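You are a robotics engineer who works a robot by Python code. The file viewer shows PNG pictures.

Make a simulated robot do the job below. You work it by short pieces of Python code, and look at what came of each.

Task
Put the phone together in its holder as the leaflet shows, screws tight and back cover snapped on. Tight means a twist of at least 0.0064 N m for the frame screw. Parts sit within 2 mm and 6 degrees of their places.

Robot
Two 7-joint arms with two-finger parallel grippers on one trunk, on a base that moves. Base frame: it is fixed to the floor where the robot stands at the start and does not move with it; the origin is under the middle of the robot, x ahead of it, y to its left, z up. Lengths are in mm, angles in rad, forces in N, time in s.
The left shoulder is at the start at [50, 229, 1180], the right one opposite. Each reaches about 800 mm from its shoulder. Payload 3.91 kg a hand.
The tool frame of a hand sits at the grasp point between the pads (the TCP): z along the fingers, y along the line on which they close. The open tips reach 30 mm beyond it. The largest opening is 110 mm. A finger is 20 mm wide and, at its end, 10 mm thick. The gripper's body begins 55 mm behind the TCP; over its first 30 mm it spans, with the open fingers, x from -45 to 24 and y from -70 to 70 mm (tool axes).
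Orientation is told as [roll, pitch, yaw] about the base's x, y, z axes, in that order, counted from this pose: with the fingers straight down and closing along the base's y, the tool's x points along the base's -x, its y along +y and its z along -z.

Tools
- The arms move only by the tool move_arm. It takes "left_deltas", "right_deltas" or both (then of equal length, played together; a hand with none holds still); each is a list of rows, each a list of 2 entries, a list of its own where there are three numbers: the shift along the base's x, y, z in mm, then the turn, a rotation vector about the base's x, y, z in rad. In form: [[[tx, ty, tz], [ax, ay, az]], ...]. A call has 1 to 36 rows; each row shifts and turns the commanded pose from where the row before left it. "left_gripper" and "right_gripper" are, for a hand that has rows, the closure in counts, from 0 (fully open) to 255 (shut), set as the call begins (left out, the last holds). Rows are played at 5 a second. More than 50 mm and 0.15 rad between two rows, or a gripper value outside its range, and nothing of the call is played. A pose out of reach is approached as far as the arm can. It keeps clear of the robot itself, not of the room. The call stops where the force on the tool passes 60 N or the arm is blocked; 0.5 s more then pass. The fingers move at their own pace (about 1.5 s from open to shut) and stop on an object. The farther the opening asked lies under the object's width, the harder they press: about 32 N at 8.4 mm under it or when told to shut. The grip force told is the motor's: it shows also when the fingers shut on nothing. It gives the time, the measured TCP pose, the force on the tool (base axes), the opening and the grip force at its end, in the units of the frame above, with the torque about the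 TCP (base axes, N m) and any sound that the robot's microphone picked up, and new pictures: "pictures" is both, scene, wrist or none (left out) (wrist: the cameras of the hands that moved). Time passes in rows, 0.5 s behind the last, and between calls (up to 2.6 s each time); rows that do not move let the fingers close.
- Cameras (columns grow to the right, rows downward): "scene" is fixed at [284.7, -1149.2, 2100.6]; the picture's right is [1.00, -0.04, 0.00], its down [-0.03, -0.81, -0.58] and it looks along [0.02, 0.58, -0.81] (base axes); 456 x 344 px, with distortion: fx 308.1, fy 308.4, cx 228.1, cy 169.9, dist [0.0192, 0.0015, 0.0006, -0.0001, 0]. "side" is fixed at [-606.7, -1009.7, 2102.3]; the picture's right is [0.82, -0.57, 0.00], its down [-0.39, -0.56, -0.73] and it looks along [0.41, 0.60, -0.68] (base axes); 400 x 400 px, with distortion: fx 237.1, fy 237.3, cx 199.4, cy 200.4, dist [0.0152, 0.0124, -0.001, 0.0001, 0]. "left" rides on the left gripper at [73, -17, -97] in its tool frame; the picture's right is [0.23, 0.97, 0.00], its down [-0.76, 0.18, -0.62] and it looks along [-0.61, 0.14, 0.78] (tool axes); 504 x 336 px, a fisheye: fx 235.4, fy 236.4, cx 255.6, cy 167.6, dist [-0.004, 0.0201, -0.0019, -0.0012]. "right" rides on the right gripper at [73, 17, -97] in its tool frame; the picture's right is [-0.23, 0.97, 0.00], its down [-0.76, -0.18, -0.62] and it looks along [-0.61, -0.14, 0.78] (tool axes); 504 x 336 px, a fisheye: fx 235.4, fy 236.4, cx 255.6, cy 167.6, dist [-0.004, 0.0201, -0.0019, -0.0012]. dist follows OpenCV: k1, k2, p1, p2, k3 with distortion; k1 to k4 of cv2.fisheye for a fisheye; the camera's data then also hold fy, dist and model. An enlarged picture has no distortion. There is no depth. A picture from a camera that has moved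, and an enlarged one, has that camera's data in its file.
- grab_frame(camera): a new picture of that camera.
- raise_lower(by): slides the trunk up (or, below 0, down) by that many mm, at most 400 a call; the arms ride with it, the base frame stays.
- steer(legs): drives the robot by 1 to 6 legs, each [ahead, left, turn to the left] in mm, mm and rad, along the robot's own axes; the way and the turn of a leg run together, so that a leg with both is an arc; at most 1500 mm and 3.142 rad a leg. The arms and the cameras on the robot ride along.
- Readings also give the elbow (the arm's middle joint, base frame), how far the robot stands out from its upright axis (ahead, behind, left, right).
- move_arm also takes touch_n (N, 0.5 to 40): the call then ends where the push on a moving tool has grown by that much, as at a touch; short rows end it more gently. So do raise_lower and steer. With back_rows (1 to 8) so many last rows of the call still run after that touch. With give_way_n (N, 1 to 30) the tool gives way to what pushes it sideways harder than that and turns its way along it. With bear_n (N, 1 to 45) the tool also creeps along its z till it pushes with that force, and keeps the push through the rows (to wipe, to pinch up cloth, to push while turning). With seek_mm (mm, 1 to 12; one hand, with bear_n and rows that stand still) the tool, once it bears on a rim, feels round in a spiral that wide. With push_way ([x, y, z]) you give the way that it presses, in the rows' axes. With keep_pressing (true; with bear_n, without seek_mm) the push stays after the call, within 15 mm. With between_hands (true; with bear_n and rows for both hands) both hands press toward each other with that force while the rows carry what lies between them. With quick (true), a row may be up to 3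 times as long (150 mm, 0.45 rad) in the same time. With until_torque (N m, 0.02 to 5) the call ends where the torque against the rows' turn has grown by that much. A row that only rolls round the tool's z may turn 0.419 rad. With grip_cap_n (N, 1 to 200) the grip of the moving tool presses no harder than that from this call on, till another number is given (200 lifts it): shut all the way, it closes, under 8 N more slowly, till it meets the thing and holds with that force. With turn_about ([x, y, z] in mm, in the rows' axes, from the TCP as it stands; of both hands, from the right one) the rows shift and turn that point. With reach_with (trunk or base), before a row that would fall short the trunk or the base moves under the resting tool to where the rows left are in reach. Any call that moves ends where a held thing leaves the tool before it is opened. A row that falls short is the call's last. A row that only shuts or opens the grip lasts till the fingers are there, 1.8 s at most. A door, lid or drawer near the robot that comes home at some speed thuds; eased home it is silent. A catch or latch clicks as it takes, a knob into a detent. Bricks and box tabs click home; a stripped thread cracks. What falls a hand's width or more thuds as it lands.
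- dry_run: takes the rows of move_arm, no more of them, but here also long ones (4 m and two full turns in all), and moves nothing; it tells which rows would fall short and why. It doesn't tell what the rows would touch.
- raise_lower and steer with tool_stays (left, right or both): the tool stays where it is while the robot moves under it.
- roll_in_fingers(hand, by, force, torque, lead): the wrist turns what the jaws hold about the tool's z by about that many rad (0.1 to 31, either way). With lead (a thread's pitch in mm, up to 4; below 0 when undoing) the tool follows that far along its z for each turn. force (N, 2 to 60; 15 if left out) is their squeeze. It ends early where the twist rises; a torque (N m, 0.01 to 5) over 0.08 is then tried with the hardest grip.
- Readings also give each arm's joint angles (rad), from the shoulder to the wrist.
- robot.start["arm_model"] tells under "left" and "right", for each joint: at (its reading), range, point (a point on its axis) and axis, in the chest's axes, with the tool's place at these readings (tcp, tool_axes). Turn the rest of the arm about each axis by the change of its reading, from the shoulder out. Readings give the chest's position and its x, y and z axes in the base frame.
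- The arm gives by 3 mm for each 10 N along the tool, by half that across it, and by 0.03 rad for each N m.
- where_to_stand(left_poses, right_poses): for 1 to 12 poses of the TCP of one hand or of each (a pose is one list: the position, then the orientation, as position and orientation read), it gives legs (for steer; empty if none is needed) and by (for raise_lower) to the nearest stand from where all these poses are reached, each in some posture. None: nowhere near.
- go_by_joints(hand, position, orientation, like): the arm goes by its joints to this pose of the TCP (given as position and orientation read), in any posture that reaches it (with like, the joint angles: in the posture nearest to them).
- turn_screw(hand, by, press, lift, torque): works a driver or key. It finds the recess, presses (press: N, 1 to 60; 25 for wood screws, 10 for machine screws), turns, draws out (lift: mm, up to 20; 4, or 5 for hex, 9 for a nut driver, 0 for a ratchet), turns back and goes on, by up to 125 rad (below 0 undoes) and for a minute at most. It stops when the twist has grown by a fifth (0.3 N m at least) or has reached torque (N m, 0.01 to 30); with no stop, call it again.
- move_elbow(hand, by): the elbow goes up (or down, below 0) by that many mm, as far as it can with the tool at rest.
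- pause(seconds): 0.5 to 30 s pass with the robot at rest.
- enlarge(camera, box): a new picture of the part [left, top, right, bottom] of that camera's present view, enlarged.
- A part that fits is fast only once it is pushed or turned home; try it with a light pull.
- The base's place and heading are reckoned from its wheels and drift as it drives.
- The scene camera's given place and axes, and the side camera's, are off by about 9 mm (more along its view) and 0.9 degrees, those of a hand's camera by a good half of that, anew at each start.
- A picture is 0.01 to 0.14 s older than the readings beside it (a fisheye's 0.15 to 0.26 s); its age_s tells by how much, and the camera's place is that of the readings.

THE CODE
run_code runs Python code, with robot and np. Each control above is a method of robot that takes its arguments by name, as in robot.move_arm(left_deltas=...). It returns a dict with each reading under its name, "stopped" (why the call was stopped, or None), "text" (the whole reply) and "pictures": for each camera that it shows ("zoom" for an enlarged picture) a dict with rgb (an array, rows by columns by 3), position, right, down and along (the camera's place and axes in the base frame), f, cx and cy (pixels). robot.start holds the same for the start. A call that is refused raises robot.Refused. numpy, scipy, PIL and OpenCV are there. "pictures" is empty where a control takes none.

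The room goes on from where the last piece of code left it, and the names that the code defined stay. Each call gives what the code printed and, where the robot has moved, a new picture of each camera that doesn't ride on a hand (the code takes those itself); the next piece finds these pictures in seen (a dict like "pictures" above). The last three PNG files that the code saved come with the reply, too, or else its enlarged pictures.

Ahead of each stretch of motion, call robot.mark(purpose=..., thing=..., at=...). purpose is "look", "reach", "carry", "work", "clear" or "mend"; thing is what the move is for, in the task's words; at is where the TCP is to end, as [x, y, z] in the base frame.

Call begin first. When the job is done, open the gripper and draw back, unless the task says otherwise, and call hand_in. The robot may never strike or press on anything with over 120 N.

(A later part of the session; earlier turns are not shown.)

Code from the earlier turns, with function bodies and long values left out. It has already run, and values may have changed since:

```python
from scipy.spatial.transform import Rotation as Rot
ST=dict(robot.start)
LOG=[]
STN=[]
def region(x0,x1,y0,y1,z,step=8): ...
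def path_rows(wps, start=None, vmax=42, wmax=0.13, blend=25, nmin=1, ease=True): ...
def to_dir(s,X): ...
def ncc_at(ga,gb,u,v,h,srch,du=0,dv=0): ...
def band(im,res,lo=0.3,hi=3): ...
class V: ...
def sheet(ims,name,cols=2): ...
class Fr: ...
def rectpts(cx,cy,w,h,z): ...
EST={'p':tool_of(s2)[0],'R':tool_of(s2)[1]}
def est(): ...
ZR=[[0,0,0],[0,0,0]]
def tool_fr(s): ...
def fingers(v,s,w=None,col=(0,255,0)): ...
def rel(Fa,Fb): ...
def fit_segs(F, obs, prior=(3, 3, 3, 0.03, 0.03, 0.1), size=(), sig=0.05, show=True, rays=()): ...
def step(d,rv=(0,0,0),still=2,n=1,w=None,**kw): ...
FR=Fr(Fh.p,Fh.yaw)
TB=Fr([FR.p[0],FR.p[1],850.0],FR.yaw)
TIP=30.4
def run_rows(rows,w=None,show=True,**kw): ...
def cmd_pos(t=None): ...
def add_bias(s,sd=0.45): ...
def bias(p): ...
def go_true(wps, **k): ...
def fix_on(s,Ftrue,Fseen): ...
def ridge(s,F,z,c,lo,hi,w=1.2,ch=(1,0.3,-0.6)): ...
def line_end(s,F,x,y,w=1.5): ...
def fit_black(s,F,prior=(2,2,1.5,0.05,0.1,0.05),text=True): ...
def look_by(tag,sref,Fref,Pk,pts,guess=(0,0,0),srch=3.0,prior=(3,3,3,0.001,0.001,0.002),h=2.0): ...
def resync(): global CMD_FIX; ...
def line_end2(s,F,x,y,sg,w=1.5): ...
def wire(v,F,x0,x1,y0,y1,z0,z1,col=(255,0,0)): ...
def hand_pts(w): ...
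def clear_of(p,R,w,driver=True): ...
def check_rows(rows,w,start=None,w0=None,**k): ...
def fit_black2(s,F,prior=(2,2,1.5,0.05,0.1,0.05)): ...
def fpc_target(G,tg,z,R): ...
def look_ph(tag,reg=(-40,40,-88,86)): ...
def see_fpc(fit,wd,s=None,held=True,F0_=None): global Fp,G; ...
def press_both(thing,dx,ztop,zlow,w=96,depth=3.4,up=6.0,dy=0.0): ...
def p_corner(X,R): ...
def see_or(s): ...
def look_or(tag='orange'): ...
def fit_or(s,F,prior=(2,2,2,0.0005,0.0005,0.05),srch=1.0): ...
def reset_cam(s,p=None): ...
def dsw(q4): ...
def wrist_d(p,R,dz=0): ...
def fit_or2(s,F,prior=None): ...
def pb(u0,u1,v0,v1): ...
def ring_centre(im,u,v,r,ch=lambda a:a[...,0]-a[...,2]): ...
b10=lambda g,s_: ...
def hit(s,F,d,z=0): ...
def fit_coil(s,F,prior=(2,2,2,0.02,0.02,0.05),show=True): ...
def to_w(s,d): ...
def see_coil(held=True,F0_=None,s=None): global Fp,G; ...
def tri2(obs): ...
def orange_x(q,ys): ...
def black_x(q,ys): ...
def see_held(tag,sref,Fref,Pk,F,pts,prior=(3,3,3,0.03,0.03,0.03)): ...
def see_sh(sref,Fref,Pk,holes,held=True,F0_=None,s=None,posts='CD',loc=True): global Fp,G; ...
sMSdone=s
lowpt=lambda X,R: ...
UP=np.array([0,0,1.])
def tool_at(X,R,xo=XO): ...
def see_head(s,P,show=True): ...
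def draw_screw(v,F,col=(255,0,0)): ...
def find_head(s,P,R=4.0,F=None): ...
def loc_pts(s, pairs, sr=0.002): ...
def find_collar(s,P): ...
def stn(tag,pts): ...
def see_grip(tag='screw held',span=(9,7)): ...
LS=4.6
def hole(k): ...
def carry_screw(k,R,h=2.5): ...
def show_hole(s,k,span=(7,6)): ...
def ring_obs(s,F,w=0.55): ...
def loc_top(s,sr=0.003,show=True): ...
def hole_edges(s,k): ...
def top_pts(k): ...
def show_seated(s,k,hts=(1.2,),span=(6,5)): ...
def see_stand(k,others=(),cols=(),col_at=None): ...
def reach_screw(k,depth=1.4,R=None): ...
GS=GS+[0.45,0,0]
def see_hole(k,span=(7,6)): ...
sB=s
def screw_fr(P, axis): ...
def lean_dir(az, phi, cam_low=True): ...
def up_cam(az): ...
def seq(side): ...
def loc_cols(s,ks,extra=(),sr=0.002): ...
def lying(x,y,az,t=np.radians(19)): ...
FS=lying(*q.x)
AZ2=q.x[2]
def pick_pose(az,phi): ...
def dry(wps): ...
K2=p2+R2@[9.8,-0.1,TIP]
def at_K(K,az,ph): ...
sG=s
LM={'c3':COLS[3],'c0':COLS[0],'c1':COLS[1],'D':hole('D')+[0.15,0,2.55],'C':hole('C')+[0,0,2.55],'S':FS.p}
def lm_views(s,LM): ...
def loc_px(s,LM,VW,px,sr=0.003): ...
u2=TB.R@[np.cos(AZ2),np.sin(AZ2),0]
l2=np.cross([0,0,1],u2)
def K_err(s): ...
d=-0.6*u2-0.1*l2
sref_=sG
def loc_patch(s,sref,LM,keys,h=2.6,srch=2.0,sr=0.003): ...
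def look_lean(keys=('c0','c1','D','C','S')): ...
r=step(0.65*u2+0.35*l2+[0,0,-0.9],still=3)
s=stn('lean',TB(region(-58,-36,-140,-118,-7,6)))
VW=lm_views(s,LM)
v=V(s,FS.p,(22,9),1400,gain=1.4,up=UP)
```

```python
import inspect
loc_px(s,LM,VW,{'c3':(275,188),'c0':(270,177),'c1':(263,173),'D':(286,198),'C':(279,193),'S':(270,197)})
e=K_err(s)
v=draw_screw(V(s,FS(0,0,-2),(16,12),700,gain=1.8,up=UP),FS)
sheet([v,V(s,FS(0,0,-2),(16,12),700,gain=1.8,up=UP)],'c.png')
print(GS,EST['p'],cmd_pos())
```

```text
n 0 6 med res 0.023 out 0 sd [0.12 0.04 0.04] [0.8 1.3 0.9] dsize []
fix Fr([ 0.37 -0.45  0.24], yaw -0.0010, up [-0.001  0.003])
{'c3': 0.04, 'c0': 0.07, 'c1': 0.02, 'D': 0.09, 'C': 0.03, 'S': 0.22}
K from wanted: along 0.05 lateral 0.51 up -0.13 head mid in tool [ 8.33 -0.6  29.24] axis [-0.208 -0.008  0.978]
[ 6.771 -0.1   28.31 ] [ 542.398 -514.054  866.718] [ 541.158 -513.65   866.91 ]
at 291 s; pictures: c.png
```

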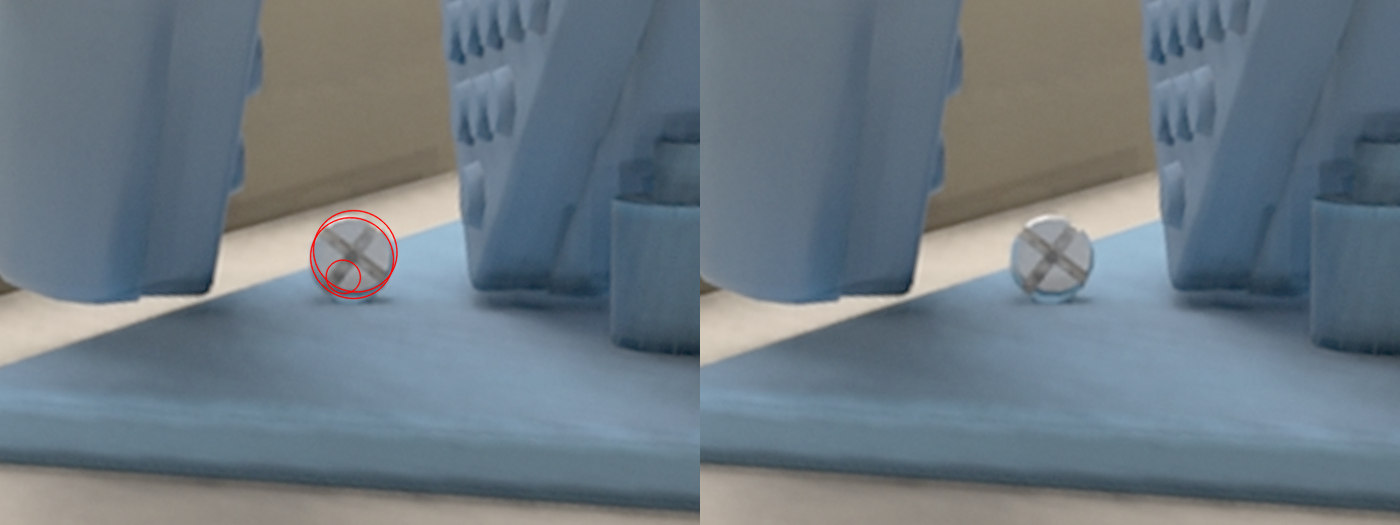

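```python
robot.mark(purpose='reach',thing='frame screw',at=EST['p'].round(1).tolist())
r=step([0,0,0],still=3,w=1.7)
s=stn('closed on lying screw',FS([[a,b,c] for a in(-4,4) for b in(-4,4) for c in(0,-5)]))
v=draw_screw(V(s,FS(0,0,-2),(12,9),700,gain=1.8,up=UP),FS)
sheet([v,V(s,FS(0,0,-2),(12,9),700,gain=1.8,up=UP)],'c.png')
```

```text
t 291.9 p [543.4, -512.4, 867.7] o [0.0, -0.986, 0.399] F [-0.7, -0.1, 3.2] M [0.02, -0.07, 0.01] w 2.7 g 31.7 chest [294.6, -219.5, 1223.5]
at 292 s; pictures: scene, side, c.png
```

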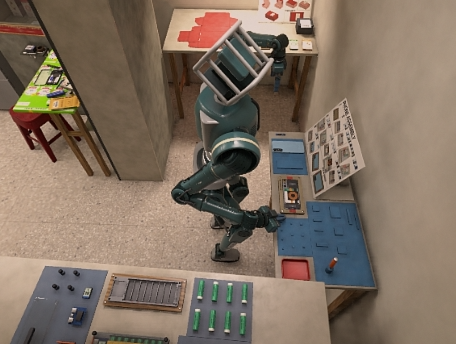

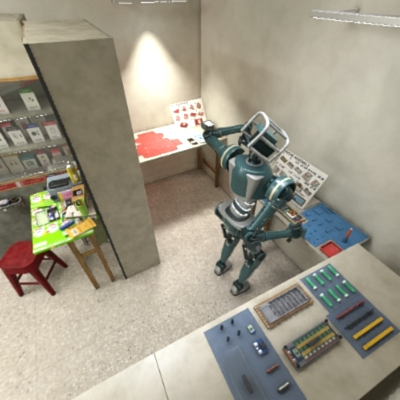

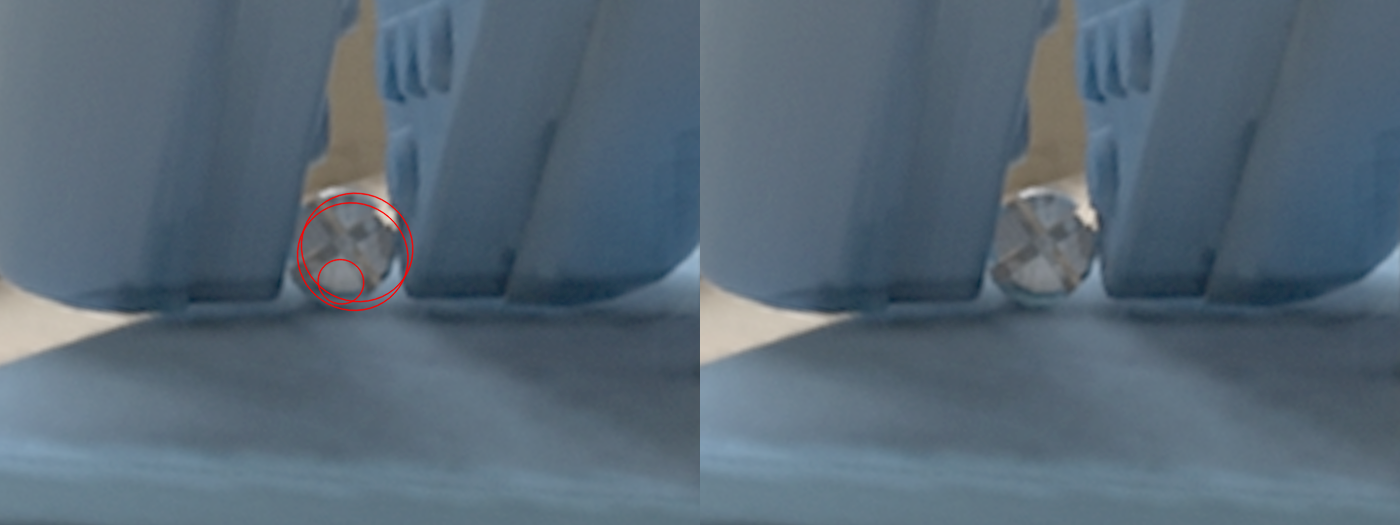

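```python
AXS=np.array([-0.208,0,0.978]);AXS/=np.linalg.norm(AXS)
GS=np.array([8.33,-0.1,29.24])-0.6*AXS
RA=lean_dir(np.radians(90),np.radians(-10.5))
print('axis in world',(RA@AXS).round(3))
c=est()
tipT=GS+LS*AXS
p1=hole('A')+[0,0,3.0]-RA@tipT
wps=[(c[0]+[0,0,15],c[1]),at_K(K2+[0,15,28],72,50),at_K(hole('A')+[0,0,18],90,-10.5),(p1+[0,0,5],RA)]
print(dry(wps+[(p1,RA)]))
rows=path_rows(wps,start=c,blend=8);print(len(rows));check_rows(rows,3)
# heights of the finger corners along the way
p,R=c
for d,v in rows:
    p=p+d;R=Rot.from_rotvec(v).as_matrix()@R
    print(FR.inv(p+R@[9.8,0,TIP]).round(1),FR.inv(p+R@[-9.8,0,TIP]).round(1))
```

```text
axis in world [ 0.002  0.026 -1.   ]
every row is in reach
16
clear: driver, its stand, leaflet, wall, lowest z [180.5 194.4  71.7 223.7  -3.9] at [ 6  6 15 15  0] of 16
[ -47.1 -127.6   -5.1] [ -37.5 -122.4   11.2]
[ -47.7 -125.5   -0.8] [ -38.6 -119.    15.3]
[ -47.1 -122.2    4. ] [ -38.8 -114.3   19.9]
[ -46.9 -119.2    6.9] [ -39.5 -110.    22.6]
[ -46.5 -116.2   10. ] [ -40.3 -105.8   25.5]
[ -46.  -111.7   12.7] [ -41.  -100.3   27.9]
[ -45.6 -107.    13.1] [-41.7 -94.5  27.7]
[-36.5 -83.8  12.5] [-32.9 -69.4  25.3]
[-27.1 -60.1  12.4] [-23.7 -44.1  23.2]
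[-17.5 -36.7  12.9] [-14.5 -19.3  21.4]
[ -7.9 -13.3  13.9] [-5.3  5.2 20. ]
[ 2.  10.1 15.4] [ 3.9 29.2 19. ]
[12.  33.5 17.5] [13.3 53.  18.6]
[22.1 57.  20. ] [22.7 76.5 18.6]
[29.7 74.4 21.7] [29.8 93.8 18.5]
[30.7 75.1 15.7] [30.7 94.4 12.2]
at 292 s; pictures: scene, side
```

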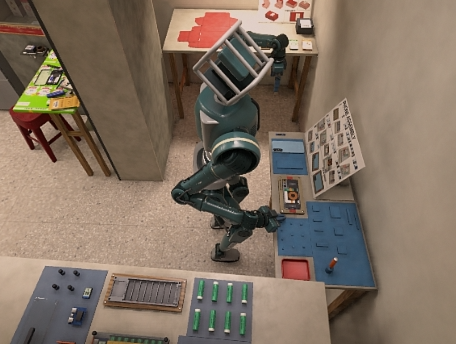

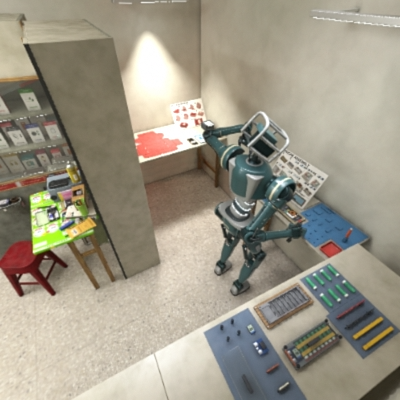

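```python
wps=[(c[0]+[0,0,16],c[1]),at_K(K2+[0,15,38],72,48),at_K(hole('A')+[0,0,20],90,-10.5),(p1+[0,0,4],RA)]
rows=path_rows(wps,start=c,blend=8);print(len(rows));check_rows(rows,3)
p,R=c;lo=[]
for d,v in rows:
    p=p+d;R=Rot.from_rotvec(v).as_matrix()@R
    P=FR.inv(hand_pts(3)@R.T+p);lo.append(P[np.argmin(P[:,2])].round(0).tolist())
print(lo)
robot.mark(purpose='carry',thing='frame screw',at=(p1-[0,0,5]).round(1).tolist())
r=go_true(wps,tail=(p1,[0.6,0.4]),still=3,blend=8)
s=stn('hole A',FR(region(-36,36,7,84,4.6,9)));loc_top(s)
def held_fr(s):
    T_=tool_fr(s);return screw_fr(T_(*GS),T_.R@AXS)
def show_hole2(s,k,span=(12,10)):
    Fs=held_fr(s);Fh=Fr(hole(k),FR.yaw)
    v=draw_screw(V(s,hole(k)+[0,0,3],span,700,gain=1.8,up=UP),Fs).line(Fh(rectpts(0,0,2.05,2.05,0)),(0,255,0));sheet([v,V(s,hole(k)+[0,0,3],span,700,gain=1.8,up=UP)],'c.png')
    e=Fh.inv(Fs(0,0,-LS));print('tip from hole',e.round(2),'axis',(Fh.R.T@Fs.R[:,2]).round(3));return e
e=show_hole2(s,'A')
```

```text
15
clear: driver, its stand, leaflet, wall, lowest z [182.7 204.4  71.1 223.7  -3.3] at [ 6  5 14 14  0] of 15
[[-42.0, -138.0, -4.0], [-54.0, -116.0, 3.0], [-55.0, -113.0, 9.0], [-56.0, -112.0, 13.0], [-57.0, -111.0, 17.0], [-57.0, -107.0, 22.0], [-53.0, -96.0, 22.0], [-43.0, -70.0, 20.0], [-33.0, -45.0, 20.0], [-22.0, -19.0, 19.0], [-12.0, 6.0, 20.0], [-1.0, 31.0, 21.0], [11.0, 76.0, 21.0], [19.0, 94.0, 20.0], [29.0, 95.0, 11.0]]
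t 296.0 p [659.8, -295.5, 896.6] o [-0.003, 0.19, 1.485] F [-0.3, 0.6, -0.4] M [-0.01, 0.03, -0.01] w 2.7 g 32.0 chest [295.2, -218.8, 1220.8]  
  top: ring 0 feats 0 res 0.00 move [0. 0. 0. 0. 0. 0.] sd [3. 3. 3. 3. 3. 3.]
tip from hole [ 0.1  -0.21  3.09] axis [-0.003 -0.02   1.   ]
at 296 s; pictures: scene, side, c.png
```

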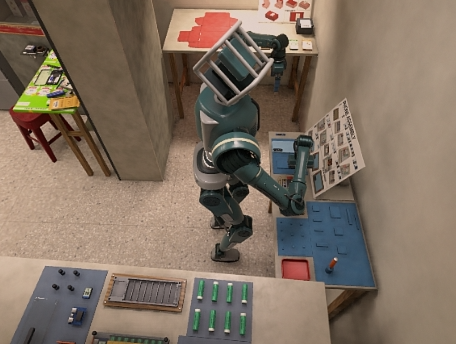

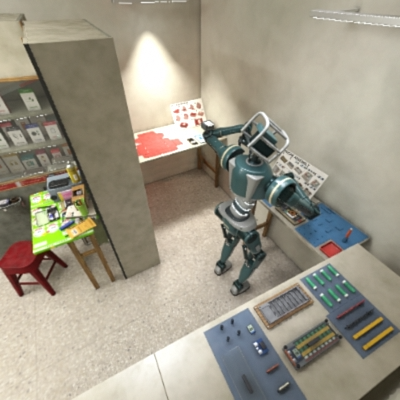

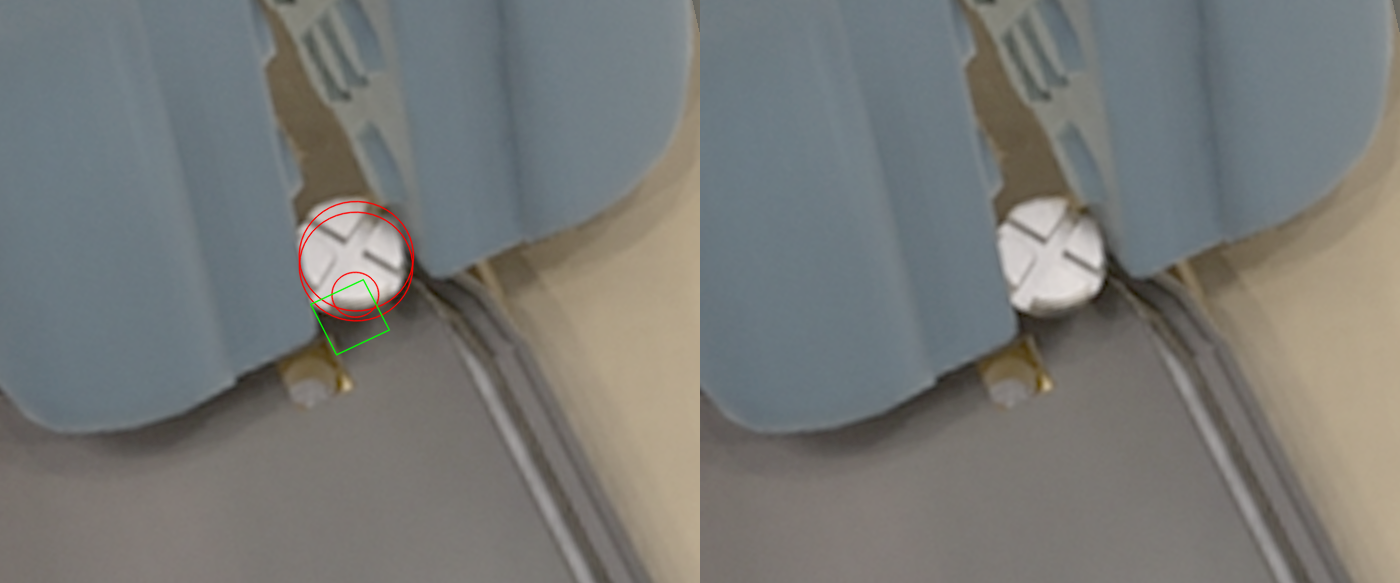

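```python
v=V(s,FR(5,55,4.6),(90,70),1200,gain=1.5,up=UP)
for k in 'AB': v.line(Fr(hole(k),FR.yaw)(rectpts(0,0,2.05,2.05,0)),(0,255,0))
v.line(FR([[-5.9,44.9,6.15],[24.6,44.9,6.15],[24.6,59.3,6.15],[-5.9,59.3,6.15],[-5.9,44.9,6.15]]),(255,0,0))
sheet([v],'c.png')
```

```text
at 296 s; pictures: c.png
```

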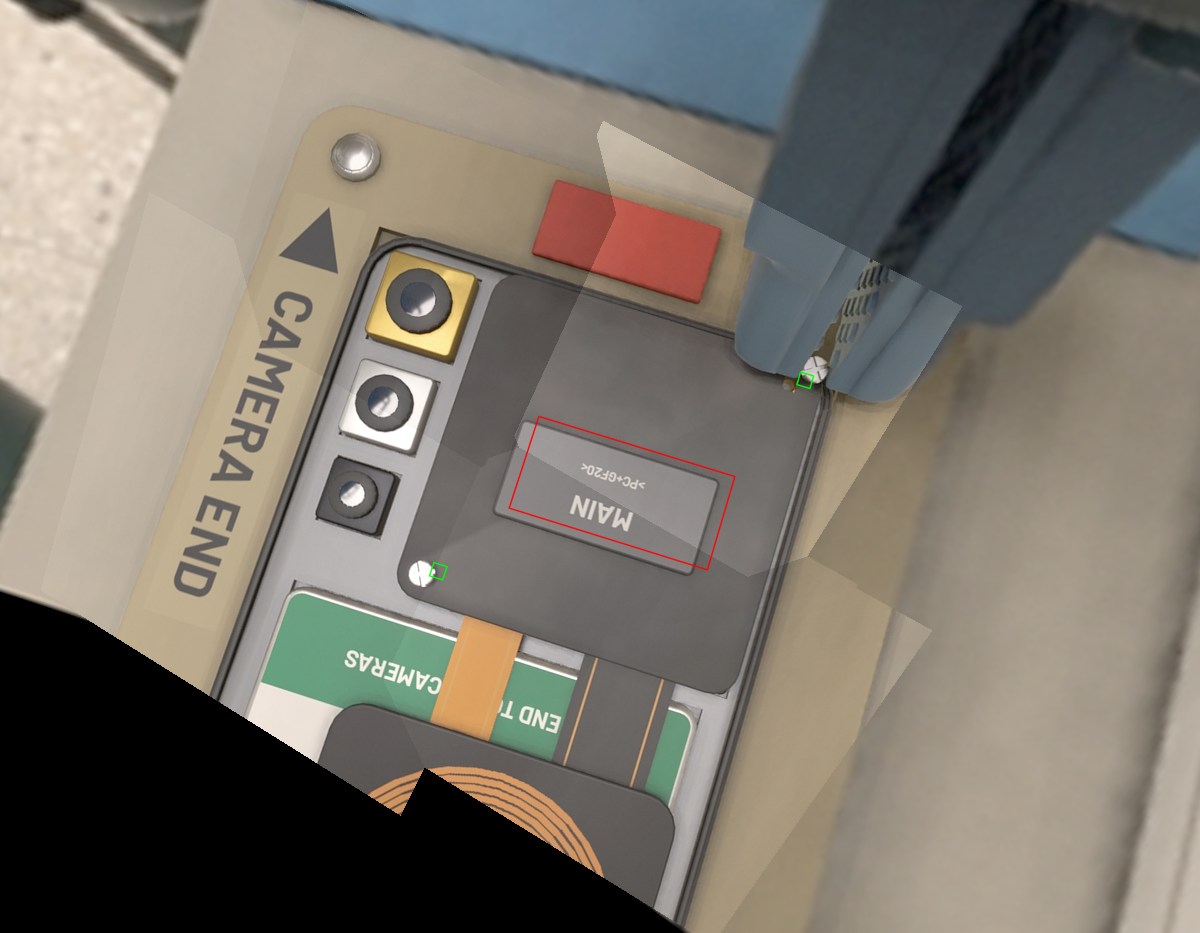

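```python
LM={'A':hole('A'),'B':hole('B')+[0,0,2.55]}
loc_px(s,LM,{'A':v,'B':v},{'A':(788,383),'B':(421,573)})
loc_top(s);loc_top(s)
e=show_hole2(s,'A')
print(ST['right_joints'] if 'right_joints' in ST else [k for k in ST if 'joint' in k])
print('true-cmd',EST['p']-cmd_pos(),'bias',bias(EST['p']),'reading-true',np.array(ST['right_position'])-EST['p'])
```

```text
n 0 2 med res 0.004 out 0 sd [0.06 0.07 0.28] [3.  3.  1.7] dsize []
fix Fr([-2.16 -0.78 -1.23], yaw 0.0021, up [-0. -0.])
{'A': 0.01, 'B': 0.01}
  top: ring 2 feats 5 res 0.11 move [ 0.1   0.09 -0.78 -0.26 -0.03  0.35] sd [0.44 0.44 0.26 2.96 2.97 2.58]
  top: ring 2 feats 5 res 0.08 move [ 0.    0.05 -0.02 -0.29 -0.01  0.24] sd [0.44 0.44 0.26 2.97 2.97 2.57]
tip from hole [2.31 0.78 3.5 ] axis [-0.003 -0.019  1.   ]
['left_joint angles', 'right_joint angles', "left joints allow a turn about the tool's z of", "right joints allow a turn about the tool's z of"]
true-cmd [ 3.012  1.999 -0.356] bias [ 0.72   1.194 -0.755] reading-true [ 0.757 -0.822  0.823]
at 296 s; pictures: c.png
```

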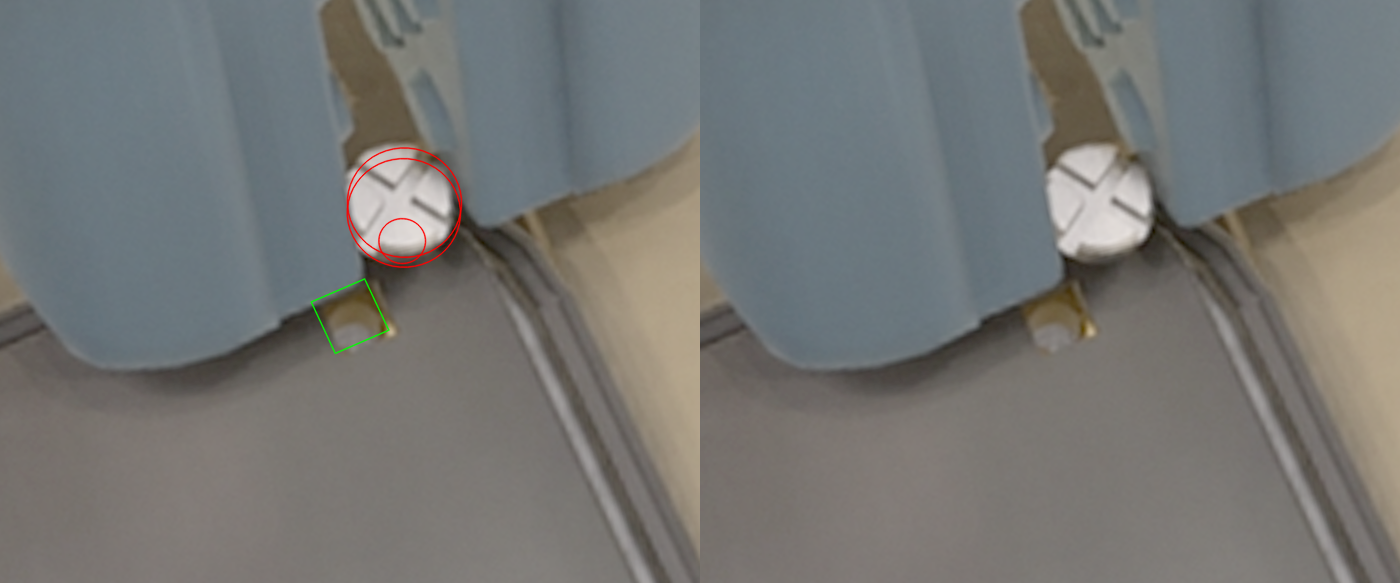

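```python
sA0=s
d=FR.R@np.array([-2.05,-1.12,-2.0])
r=step(d,still=3,n=2)
s=stn('hole A 2',FR(region(-36,36,7,84,4.6,9)));loc_top(s);loc_top(s)
e=show_hole2(s,'A',span=(8,7))
```

```text
t 297.1 p [655.9, -295.2, 894.2] o [-0.003, 0.19, 1.485] F [0.1, 0.1, -0.2] M [0.0, 0.0, -0.04] w 2.7 g 32.2 chest [295.2, -218.8, 1220.8]  
  top: ring 0 feats 5 res 0.32 move [-0.64 -0.02 -1.07 -0.1   0.18 -1.3 ] sd [0.43 0.44 0.93 2.97 2.98 3.03]
  top: ring 0 feats 5 res 0.29 move [-0.01  0.02 -0.13 -0.08  0.07 -1.13] sd [0.43 0.44 0.94 2.97 2.97 2.95]
tip from hole [-0.29 -0.45  0.27] axis [-0.003 -0.019  1.   ]
at 297 s; pictures: scene, side, c.png
```

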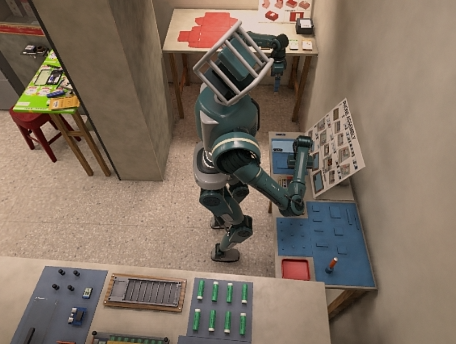

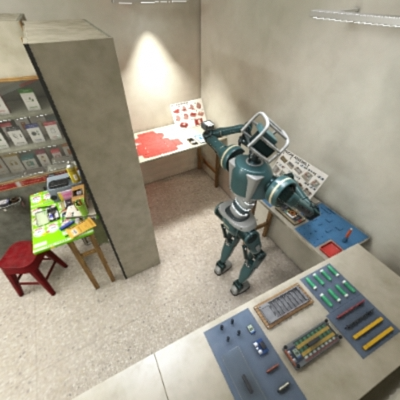

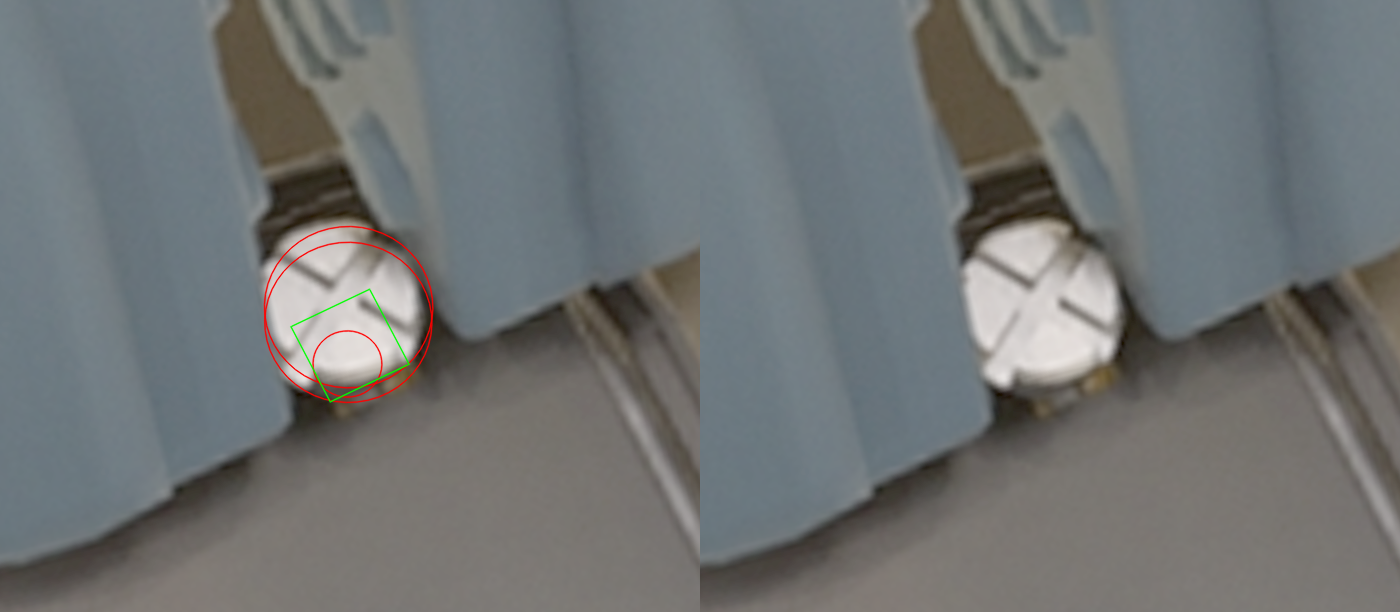

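```python
r=run_rows([[(FR.R@np.array([0.43,-0.15,0])).tolist(),[0,0,0]],[[0,0,-0.6],[0,0,0]],[[0,0,-0.5],[0,0,0]]]+[ZR]*3)
s=stn('hole A 3',FR(region(-36,36,7,84,4.6,9)));loc_top(s);loc_top(s)
e=show_hole2(s,'A',span=(8,7))
```

```text
t 298.4 p [657.1, -296.9, 893.8] o [-0.003, 0.19, 1.485] F [0.7, -0.1, 0.8] M [-0.02, 0.01, 0.02] w 2.7 g 31.8 chest [295.3, -218.8, 1220.8]  
  top: ring 6 feats 5 res 0.19 move [-0.17 -0.28  0.97 -0.32  0.15 -0.99] sd [0.43 0.44 0.18 2.97 2.97 1.9 ]
  top: ring 6 feats 5 res 0.18 move [ 0.01  0.03 -0.03 -0.22  0.11 -0.54] sd [0.43 0.43 0.18 2.96 2.97 1.87]
tip from hole [ 0.07 -0.97  0.09] axis [-0.003 -0.019  1.   ]
at 298 s; pictures: scene, side, c.png
```

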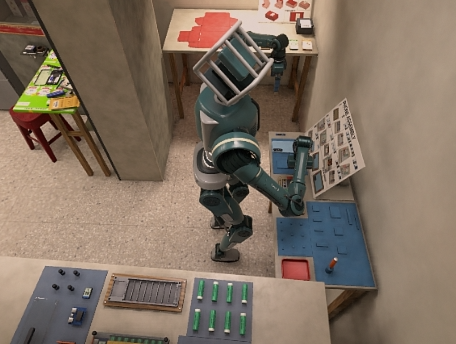

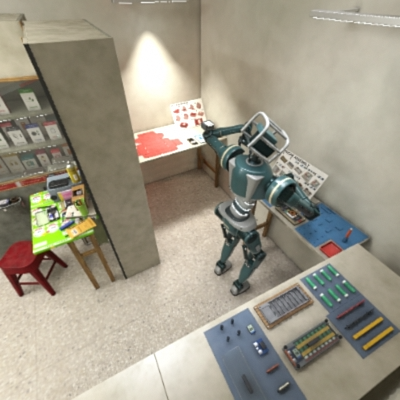

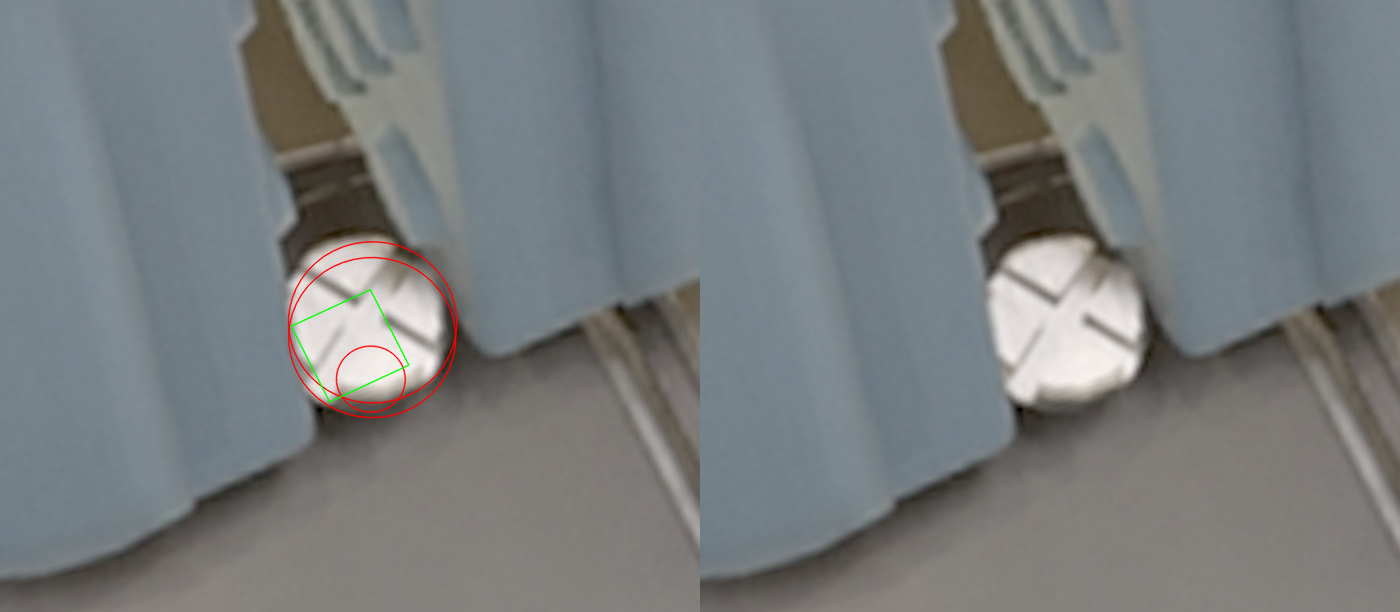

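```python
r=run_rows([[(FR.R@np.array([0.0,0.25,-0.3])).tolist(),[0,0,0]],[[0,0,-0.6],[0,0,0]],[[0,0,-0.6],[0,0,0]]]+[ZR]*3)
s=stn('hole A 4',FR(region(-36,36,7,84,4.6,9)));loc_top(s);loc_top(s)
e=show_hole2(s,'A',span=(8,7))
```

```text
t 299.7 p [656.0, -296.6, 892.1] o [-0.003, 0.19, 1.485] F [0.9, 0.1, 0.2] M [-0.05, -0.01, 0.04] w 2.7 g 31.7 chest [295.3, -218.7, 1220.8]  
  top: ring 5 feats 5 res 0.20 move [-0.02 -0.01  0.65 -0.32  0.14 -1.18] sd [0.43 0.43 0.23 2.97 2.97 2.37]
  top: ring 5 feats 5 res 0.17 move [ 0.01  0.04 -0.02 -0.26  0.14 -0.41] sd [0.42 0.43 0.23 2.97 2.97 2.19]
tip from hole [ 0.12 -0.8  -0.81] axis [-0.003 -0.019  1.   ]
at 300 s; pictures: scene, side, c.png
```

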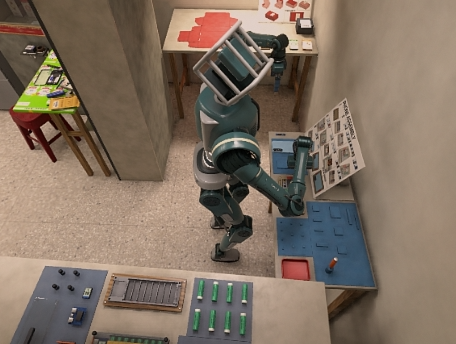

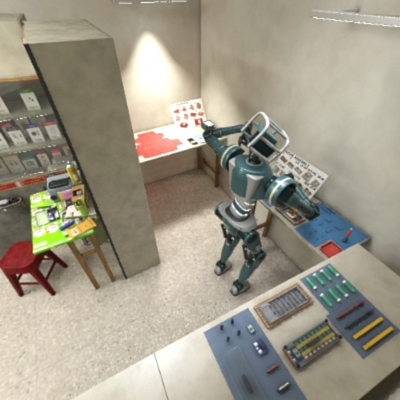

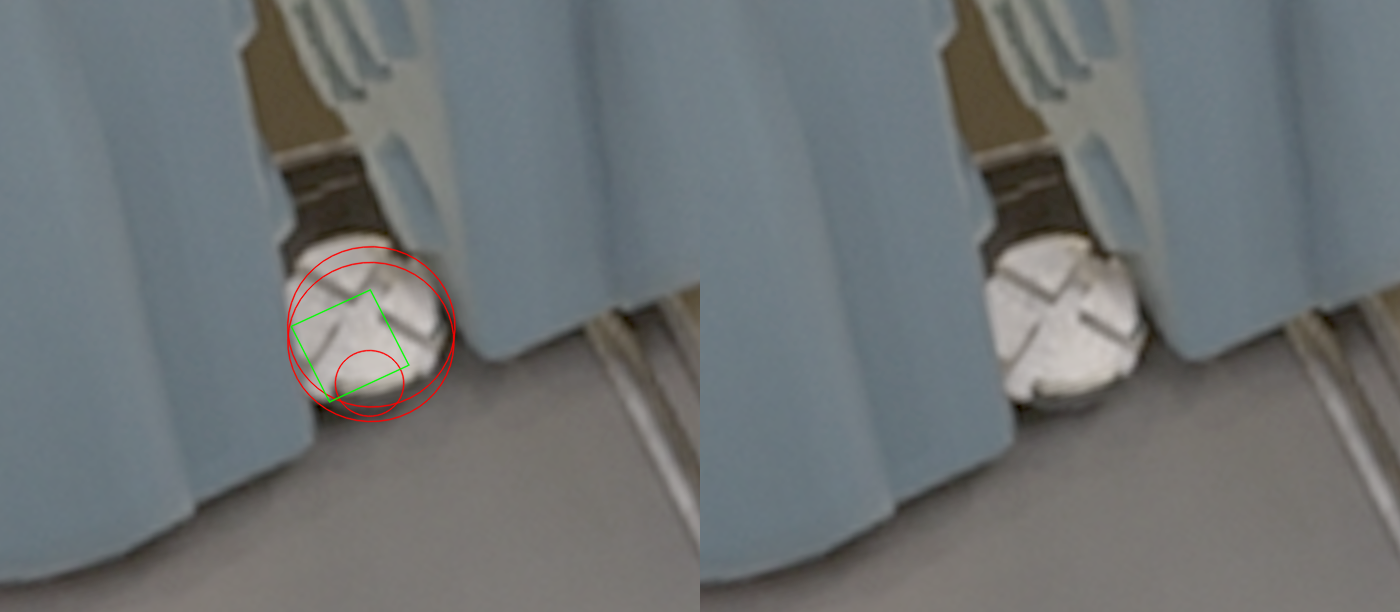

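```python
vs=[]
for q in STN[-4:]:
    Fs=held_fr(q);vv=V(q,Fs(0,0,-0.6),(3.2,3.6),450,gain=1.7,up=UP);vs.append(vv)
print([q['tag'] for q in STN[-4:]])
sheet(vs,'c.png')
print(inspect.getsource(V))
```

```text
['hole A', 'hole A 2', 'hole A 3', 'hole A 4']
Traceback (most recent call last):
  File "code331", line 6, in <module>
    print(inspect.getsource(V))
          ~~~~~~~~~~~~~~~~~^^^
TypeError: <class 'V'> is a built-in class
at 300 s; pictures: c.png
```

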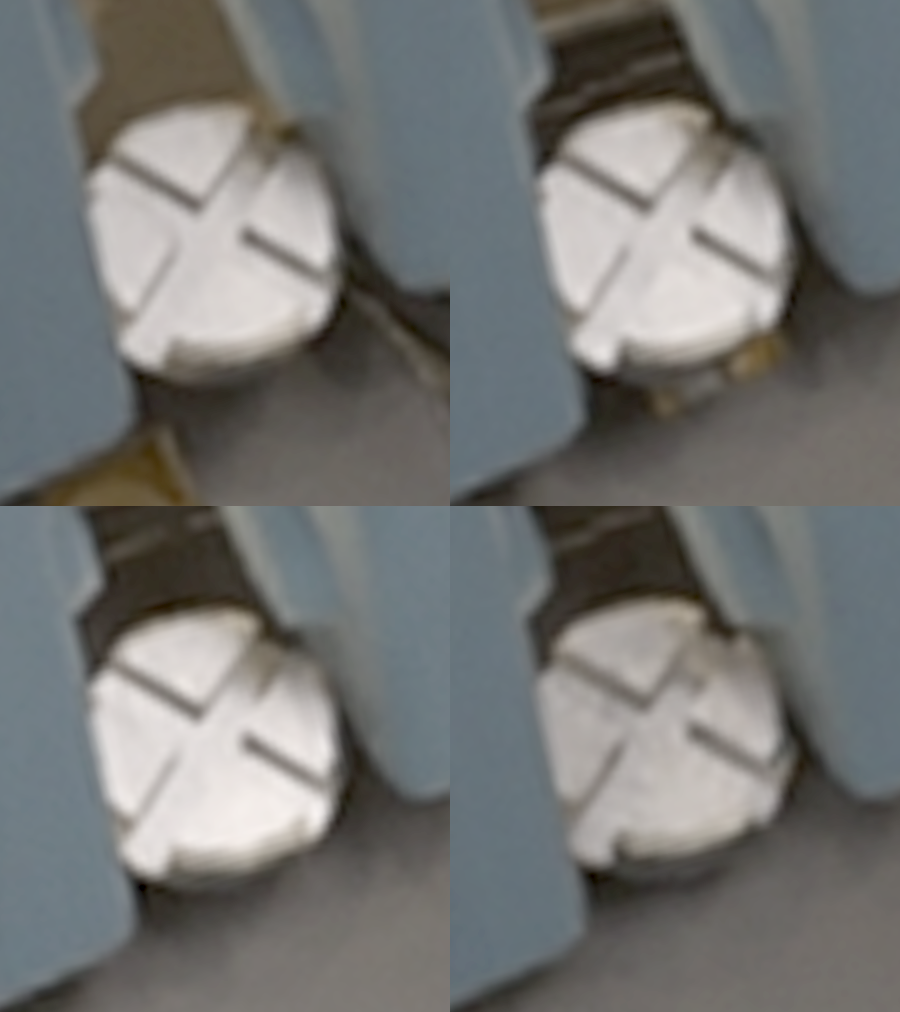

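```python
r=run_rows([[[0,0,-0.7],[0,0,0]],[[0,0,-0.6],[0,0,0]]]+[ZR]*3)
s=stn('hole A 5',FR(region(-36,36,7,84,4.6,9)));loc_top(s);loc_top(s)
e=show_hole2(s,'A',span=(8,7))
```

```text
t 300.8 p [656.0, -296.4, 891.6] o [-0.007, 0.188, 1.485] F [3.2, 0.9, 3.1] M [0.02, -0.05, 0.03] w 2.4 g 32.0 chest [295.3, -218.7, 1220.9]  
  top: ring 3 feats 5 res 0.26 move [-0.09  0.17  0.92 -0.25  0.19 -2.38] sd [0.43 0.43 0.26 2.96 2.98 3.14]
  top: ring 2 feats 5 res 0.20 move [ 0.01  0.03 -0.09 -0.17  0.16 -1.16] sd [0.42 0.43 0.26 2.96 2.97 2.87]
tip from hole [ 0.28 -0.66 -1.34] axis [-0.007 -0.021  1.   ]
at 301 s; pictures: scene, side, c.png
```

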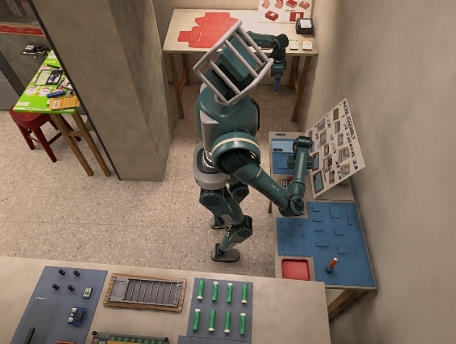

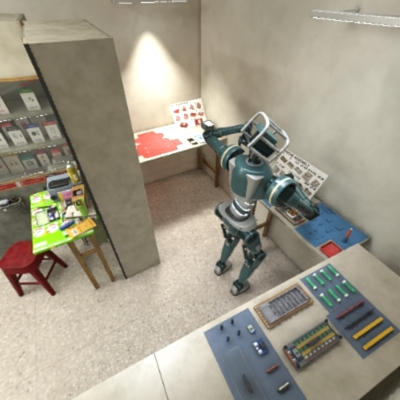

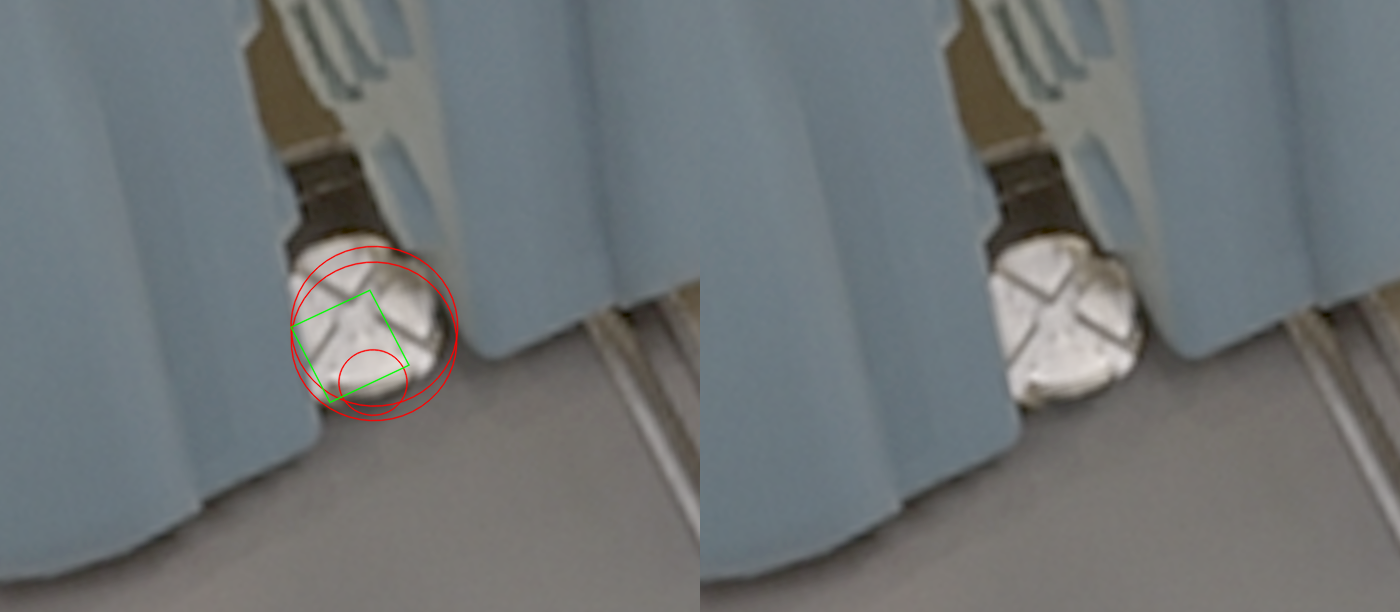

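```python
for l in LOG[-60:]:
    if l.get('right_gripper_width',99)<4: print(l['time_s'],l['right_position'],l['right_force'],l['right_gripper_width'],l['right_grip_force'])
T_=tool_fr(s)
for y in(-1.3,-11.3,1.2,11.2): print(y,[FR.inv(T_(x,y,TIP)).round(1).tolist() for x in(9.8,-9.8)])
v1=V(s,FR(18,86,2),(24,18),700,gain=1.5,up=UP);v2=V(sB,FR(18,86,2),(24,18),700,gain=1.5,up=UP);v3=V(sMSdone,FR(18,86,2),(24,18),700,gain=1.5,up=UP);v4=V(sA0,FR(18,86,2),(24,18),700,gain=1.5,up=UP)
sheet([v1,v2,v3,v4],'c.png')
```

```text
237.7 [544.2, -612.6, 882.8] [0.0, 0.3, -0.3] 2.9 32.0
240.4 [581.7, -443.3, 897.8] [0.0, -0.6, 0.0] 2.9 32.0
241.5 [581.2, -443.2, 897.3] [0.1, 0.0, 0.6] 2.9 32.2
242.4 [582.4, -443.9, 895.8] [-0.7, -0.3, 0.0] 2.9 31.9
243.3 [580.6, -444.1, 895.2] [-1.0, -2.0, -0.7] 2.9 31.6
244.2 [580.6, -444.1, 895.2] [-2.0, -1.8, 0.1] 2.9 31.9
245.1 [581.4, -445.1, 892.6] [-0.4, -0.3, 0.0] 2.9 32.1
250.9 [540.3, -653.2, 883.1] [-0.2, -0.5, 0.2] 3.1 32.2
253.8 [643.7, -448.5, 897.2] [-0.5, -0.2, 0.1] 3.1 32.3
254.9 [642.9, -447.7, 896.0] [1.0, -0.7, -0.4] 3.1 31.5
256.0 [643.5, -448.6, 893.3] [-0.5, -0.7, -0.9] 3.1 31.8
263.3 [545.9, -573.4, 881.6] [0.2, 0.5, 0.4] 2.4 32.5
266.2 [608.1, -355.3, 897.1] [0.2, 0.1, 0.5] 2.4 32.0
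267.3 [607.9, -354.8, 893.8] [-2.4, -0.6, -0.1] 2.4 32.2
268.2 [607.5, -355.4, 892.1] [-2.9, -0.1, 0.2] 2.8 32.0
291.9 [543.4, -512.4, 867.7] [-0.7, -0.1, 3.2] 2.7 31.7
296.0 [659.8, -295.5, 896.6] [-0.3, 0.6, -0.4] 2.7 32.0
297.1 [655.9, -295.2, 894.2] [0.1, 0.1, -0.2] 2.7 32.2
298.4 [657.1, -296.9, 893.8] [0.7, -0.1, 0.8] 2.7 31.8
299.7 [656.0, -296.6, 892.1] [0.9, 0.1, 0.2] 2.7 31.7
300.8 [656.0, -296.4, 891.6] [3.2, 0.9, 3.1] 2.4 32.0
-1.3 [[32.3, 74.5, 6.4], [32.3, 93.7, 2.7]]
-11.3 [[42.3, 74.4, 6.5], [42.3, 93.7, 2.8]]
1.2 [[29.8, 74.5, 6.4], [29.8, 93.7, 2.7]]
11.2 [[19.8, 74.5, 6.3], [19.8, 93.7, 2.6]]
at 301 s; pictures: c.png
```

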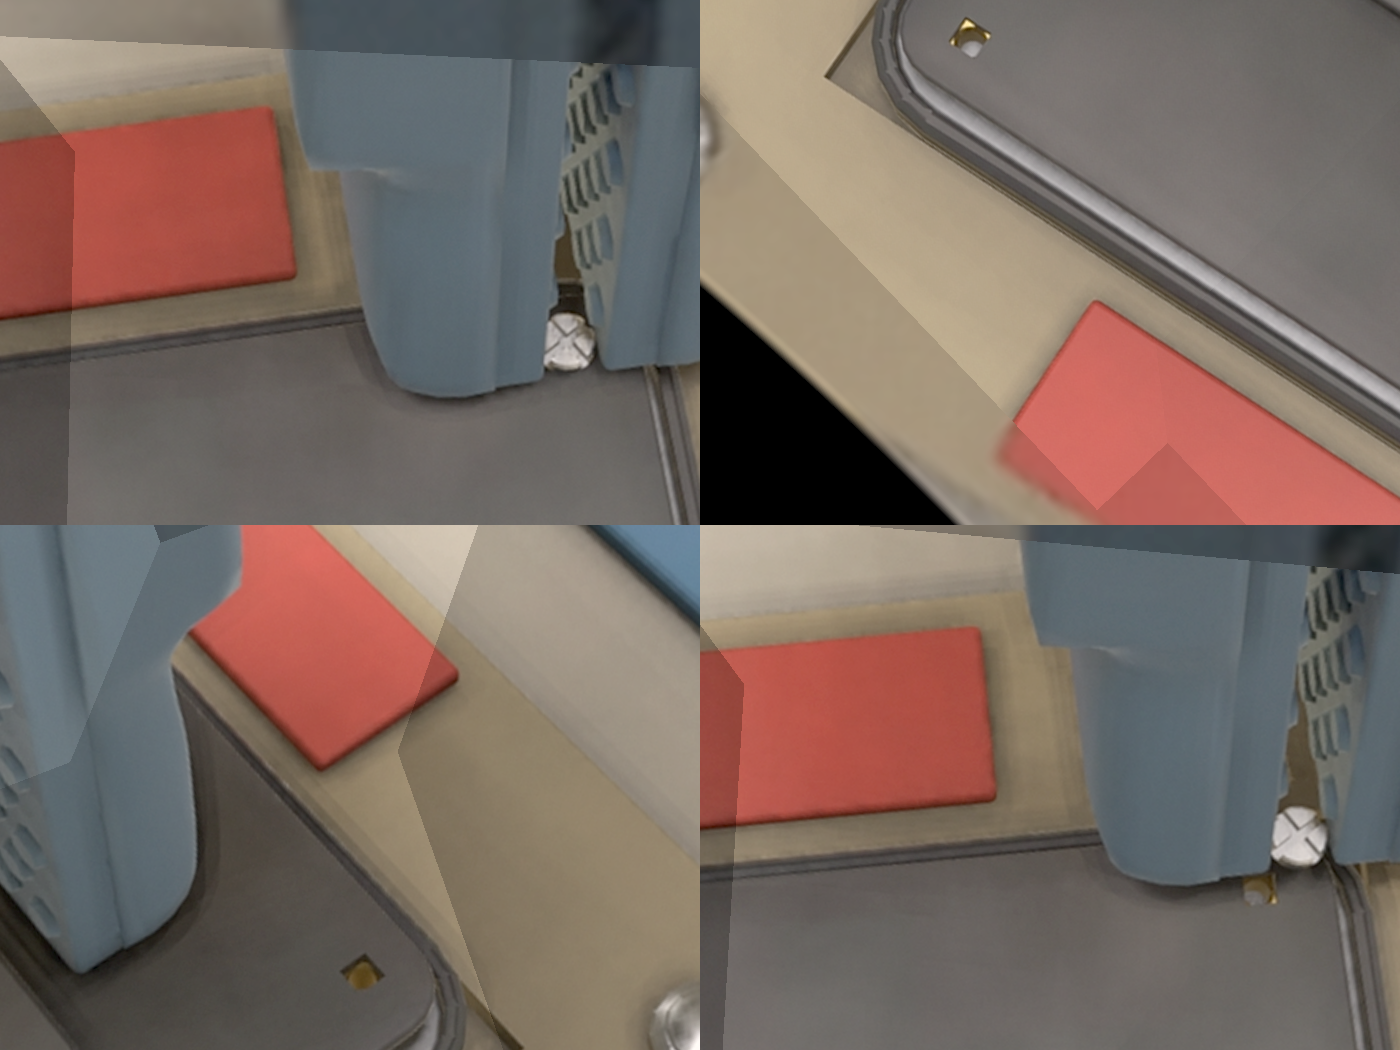

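```python
r=run_rows([[(FR.R@np.array([0.3,0.1,0])).tolist(),[0,0,0]],[[0,0,-0.4],[0,0,0]]]+[ZR]*3)
s=stn('hole A 6',FR(region(-36,36,7,84,4.6,9)));loc_top(s);loc_top(s)
e=show_hole2(s,'A',span=(8,7))
```

```text
t 301.9 p [656.1, -296.3, 891.6] o [-0.006, 0.188, 1.485] F [0.4, -0.5, 1.3] M [-0.04, 0.01, 0.03] w 2.4 g 32.2 chest [295.1, -218.7, 1220.8]  
  top: ring 0 feats 5 res 0.15 move [-0.36  0.07 -0.24 -0.01  0.16 -1.11] sd [0.42 0.43 0.77 2.97 2.97 2.88]
  top: ring 0 feats 5 res 0.13 move [ 0.    0.   -0.02 -0.02  0.1  -0.92] sd [0.42 0.43 0.77 2.97 2.97 2.8 ]
tip from hole [ 0.29 -0.55 -2.01] axis [-0.006 -0.021  1.   ]
at 302 s; pictures: scene, side, c.png
```

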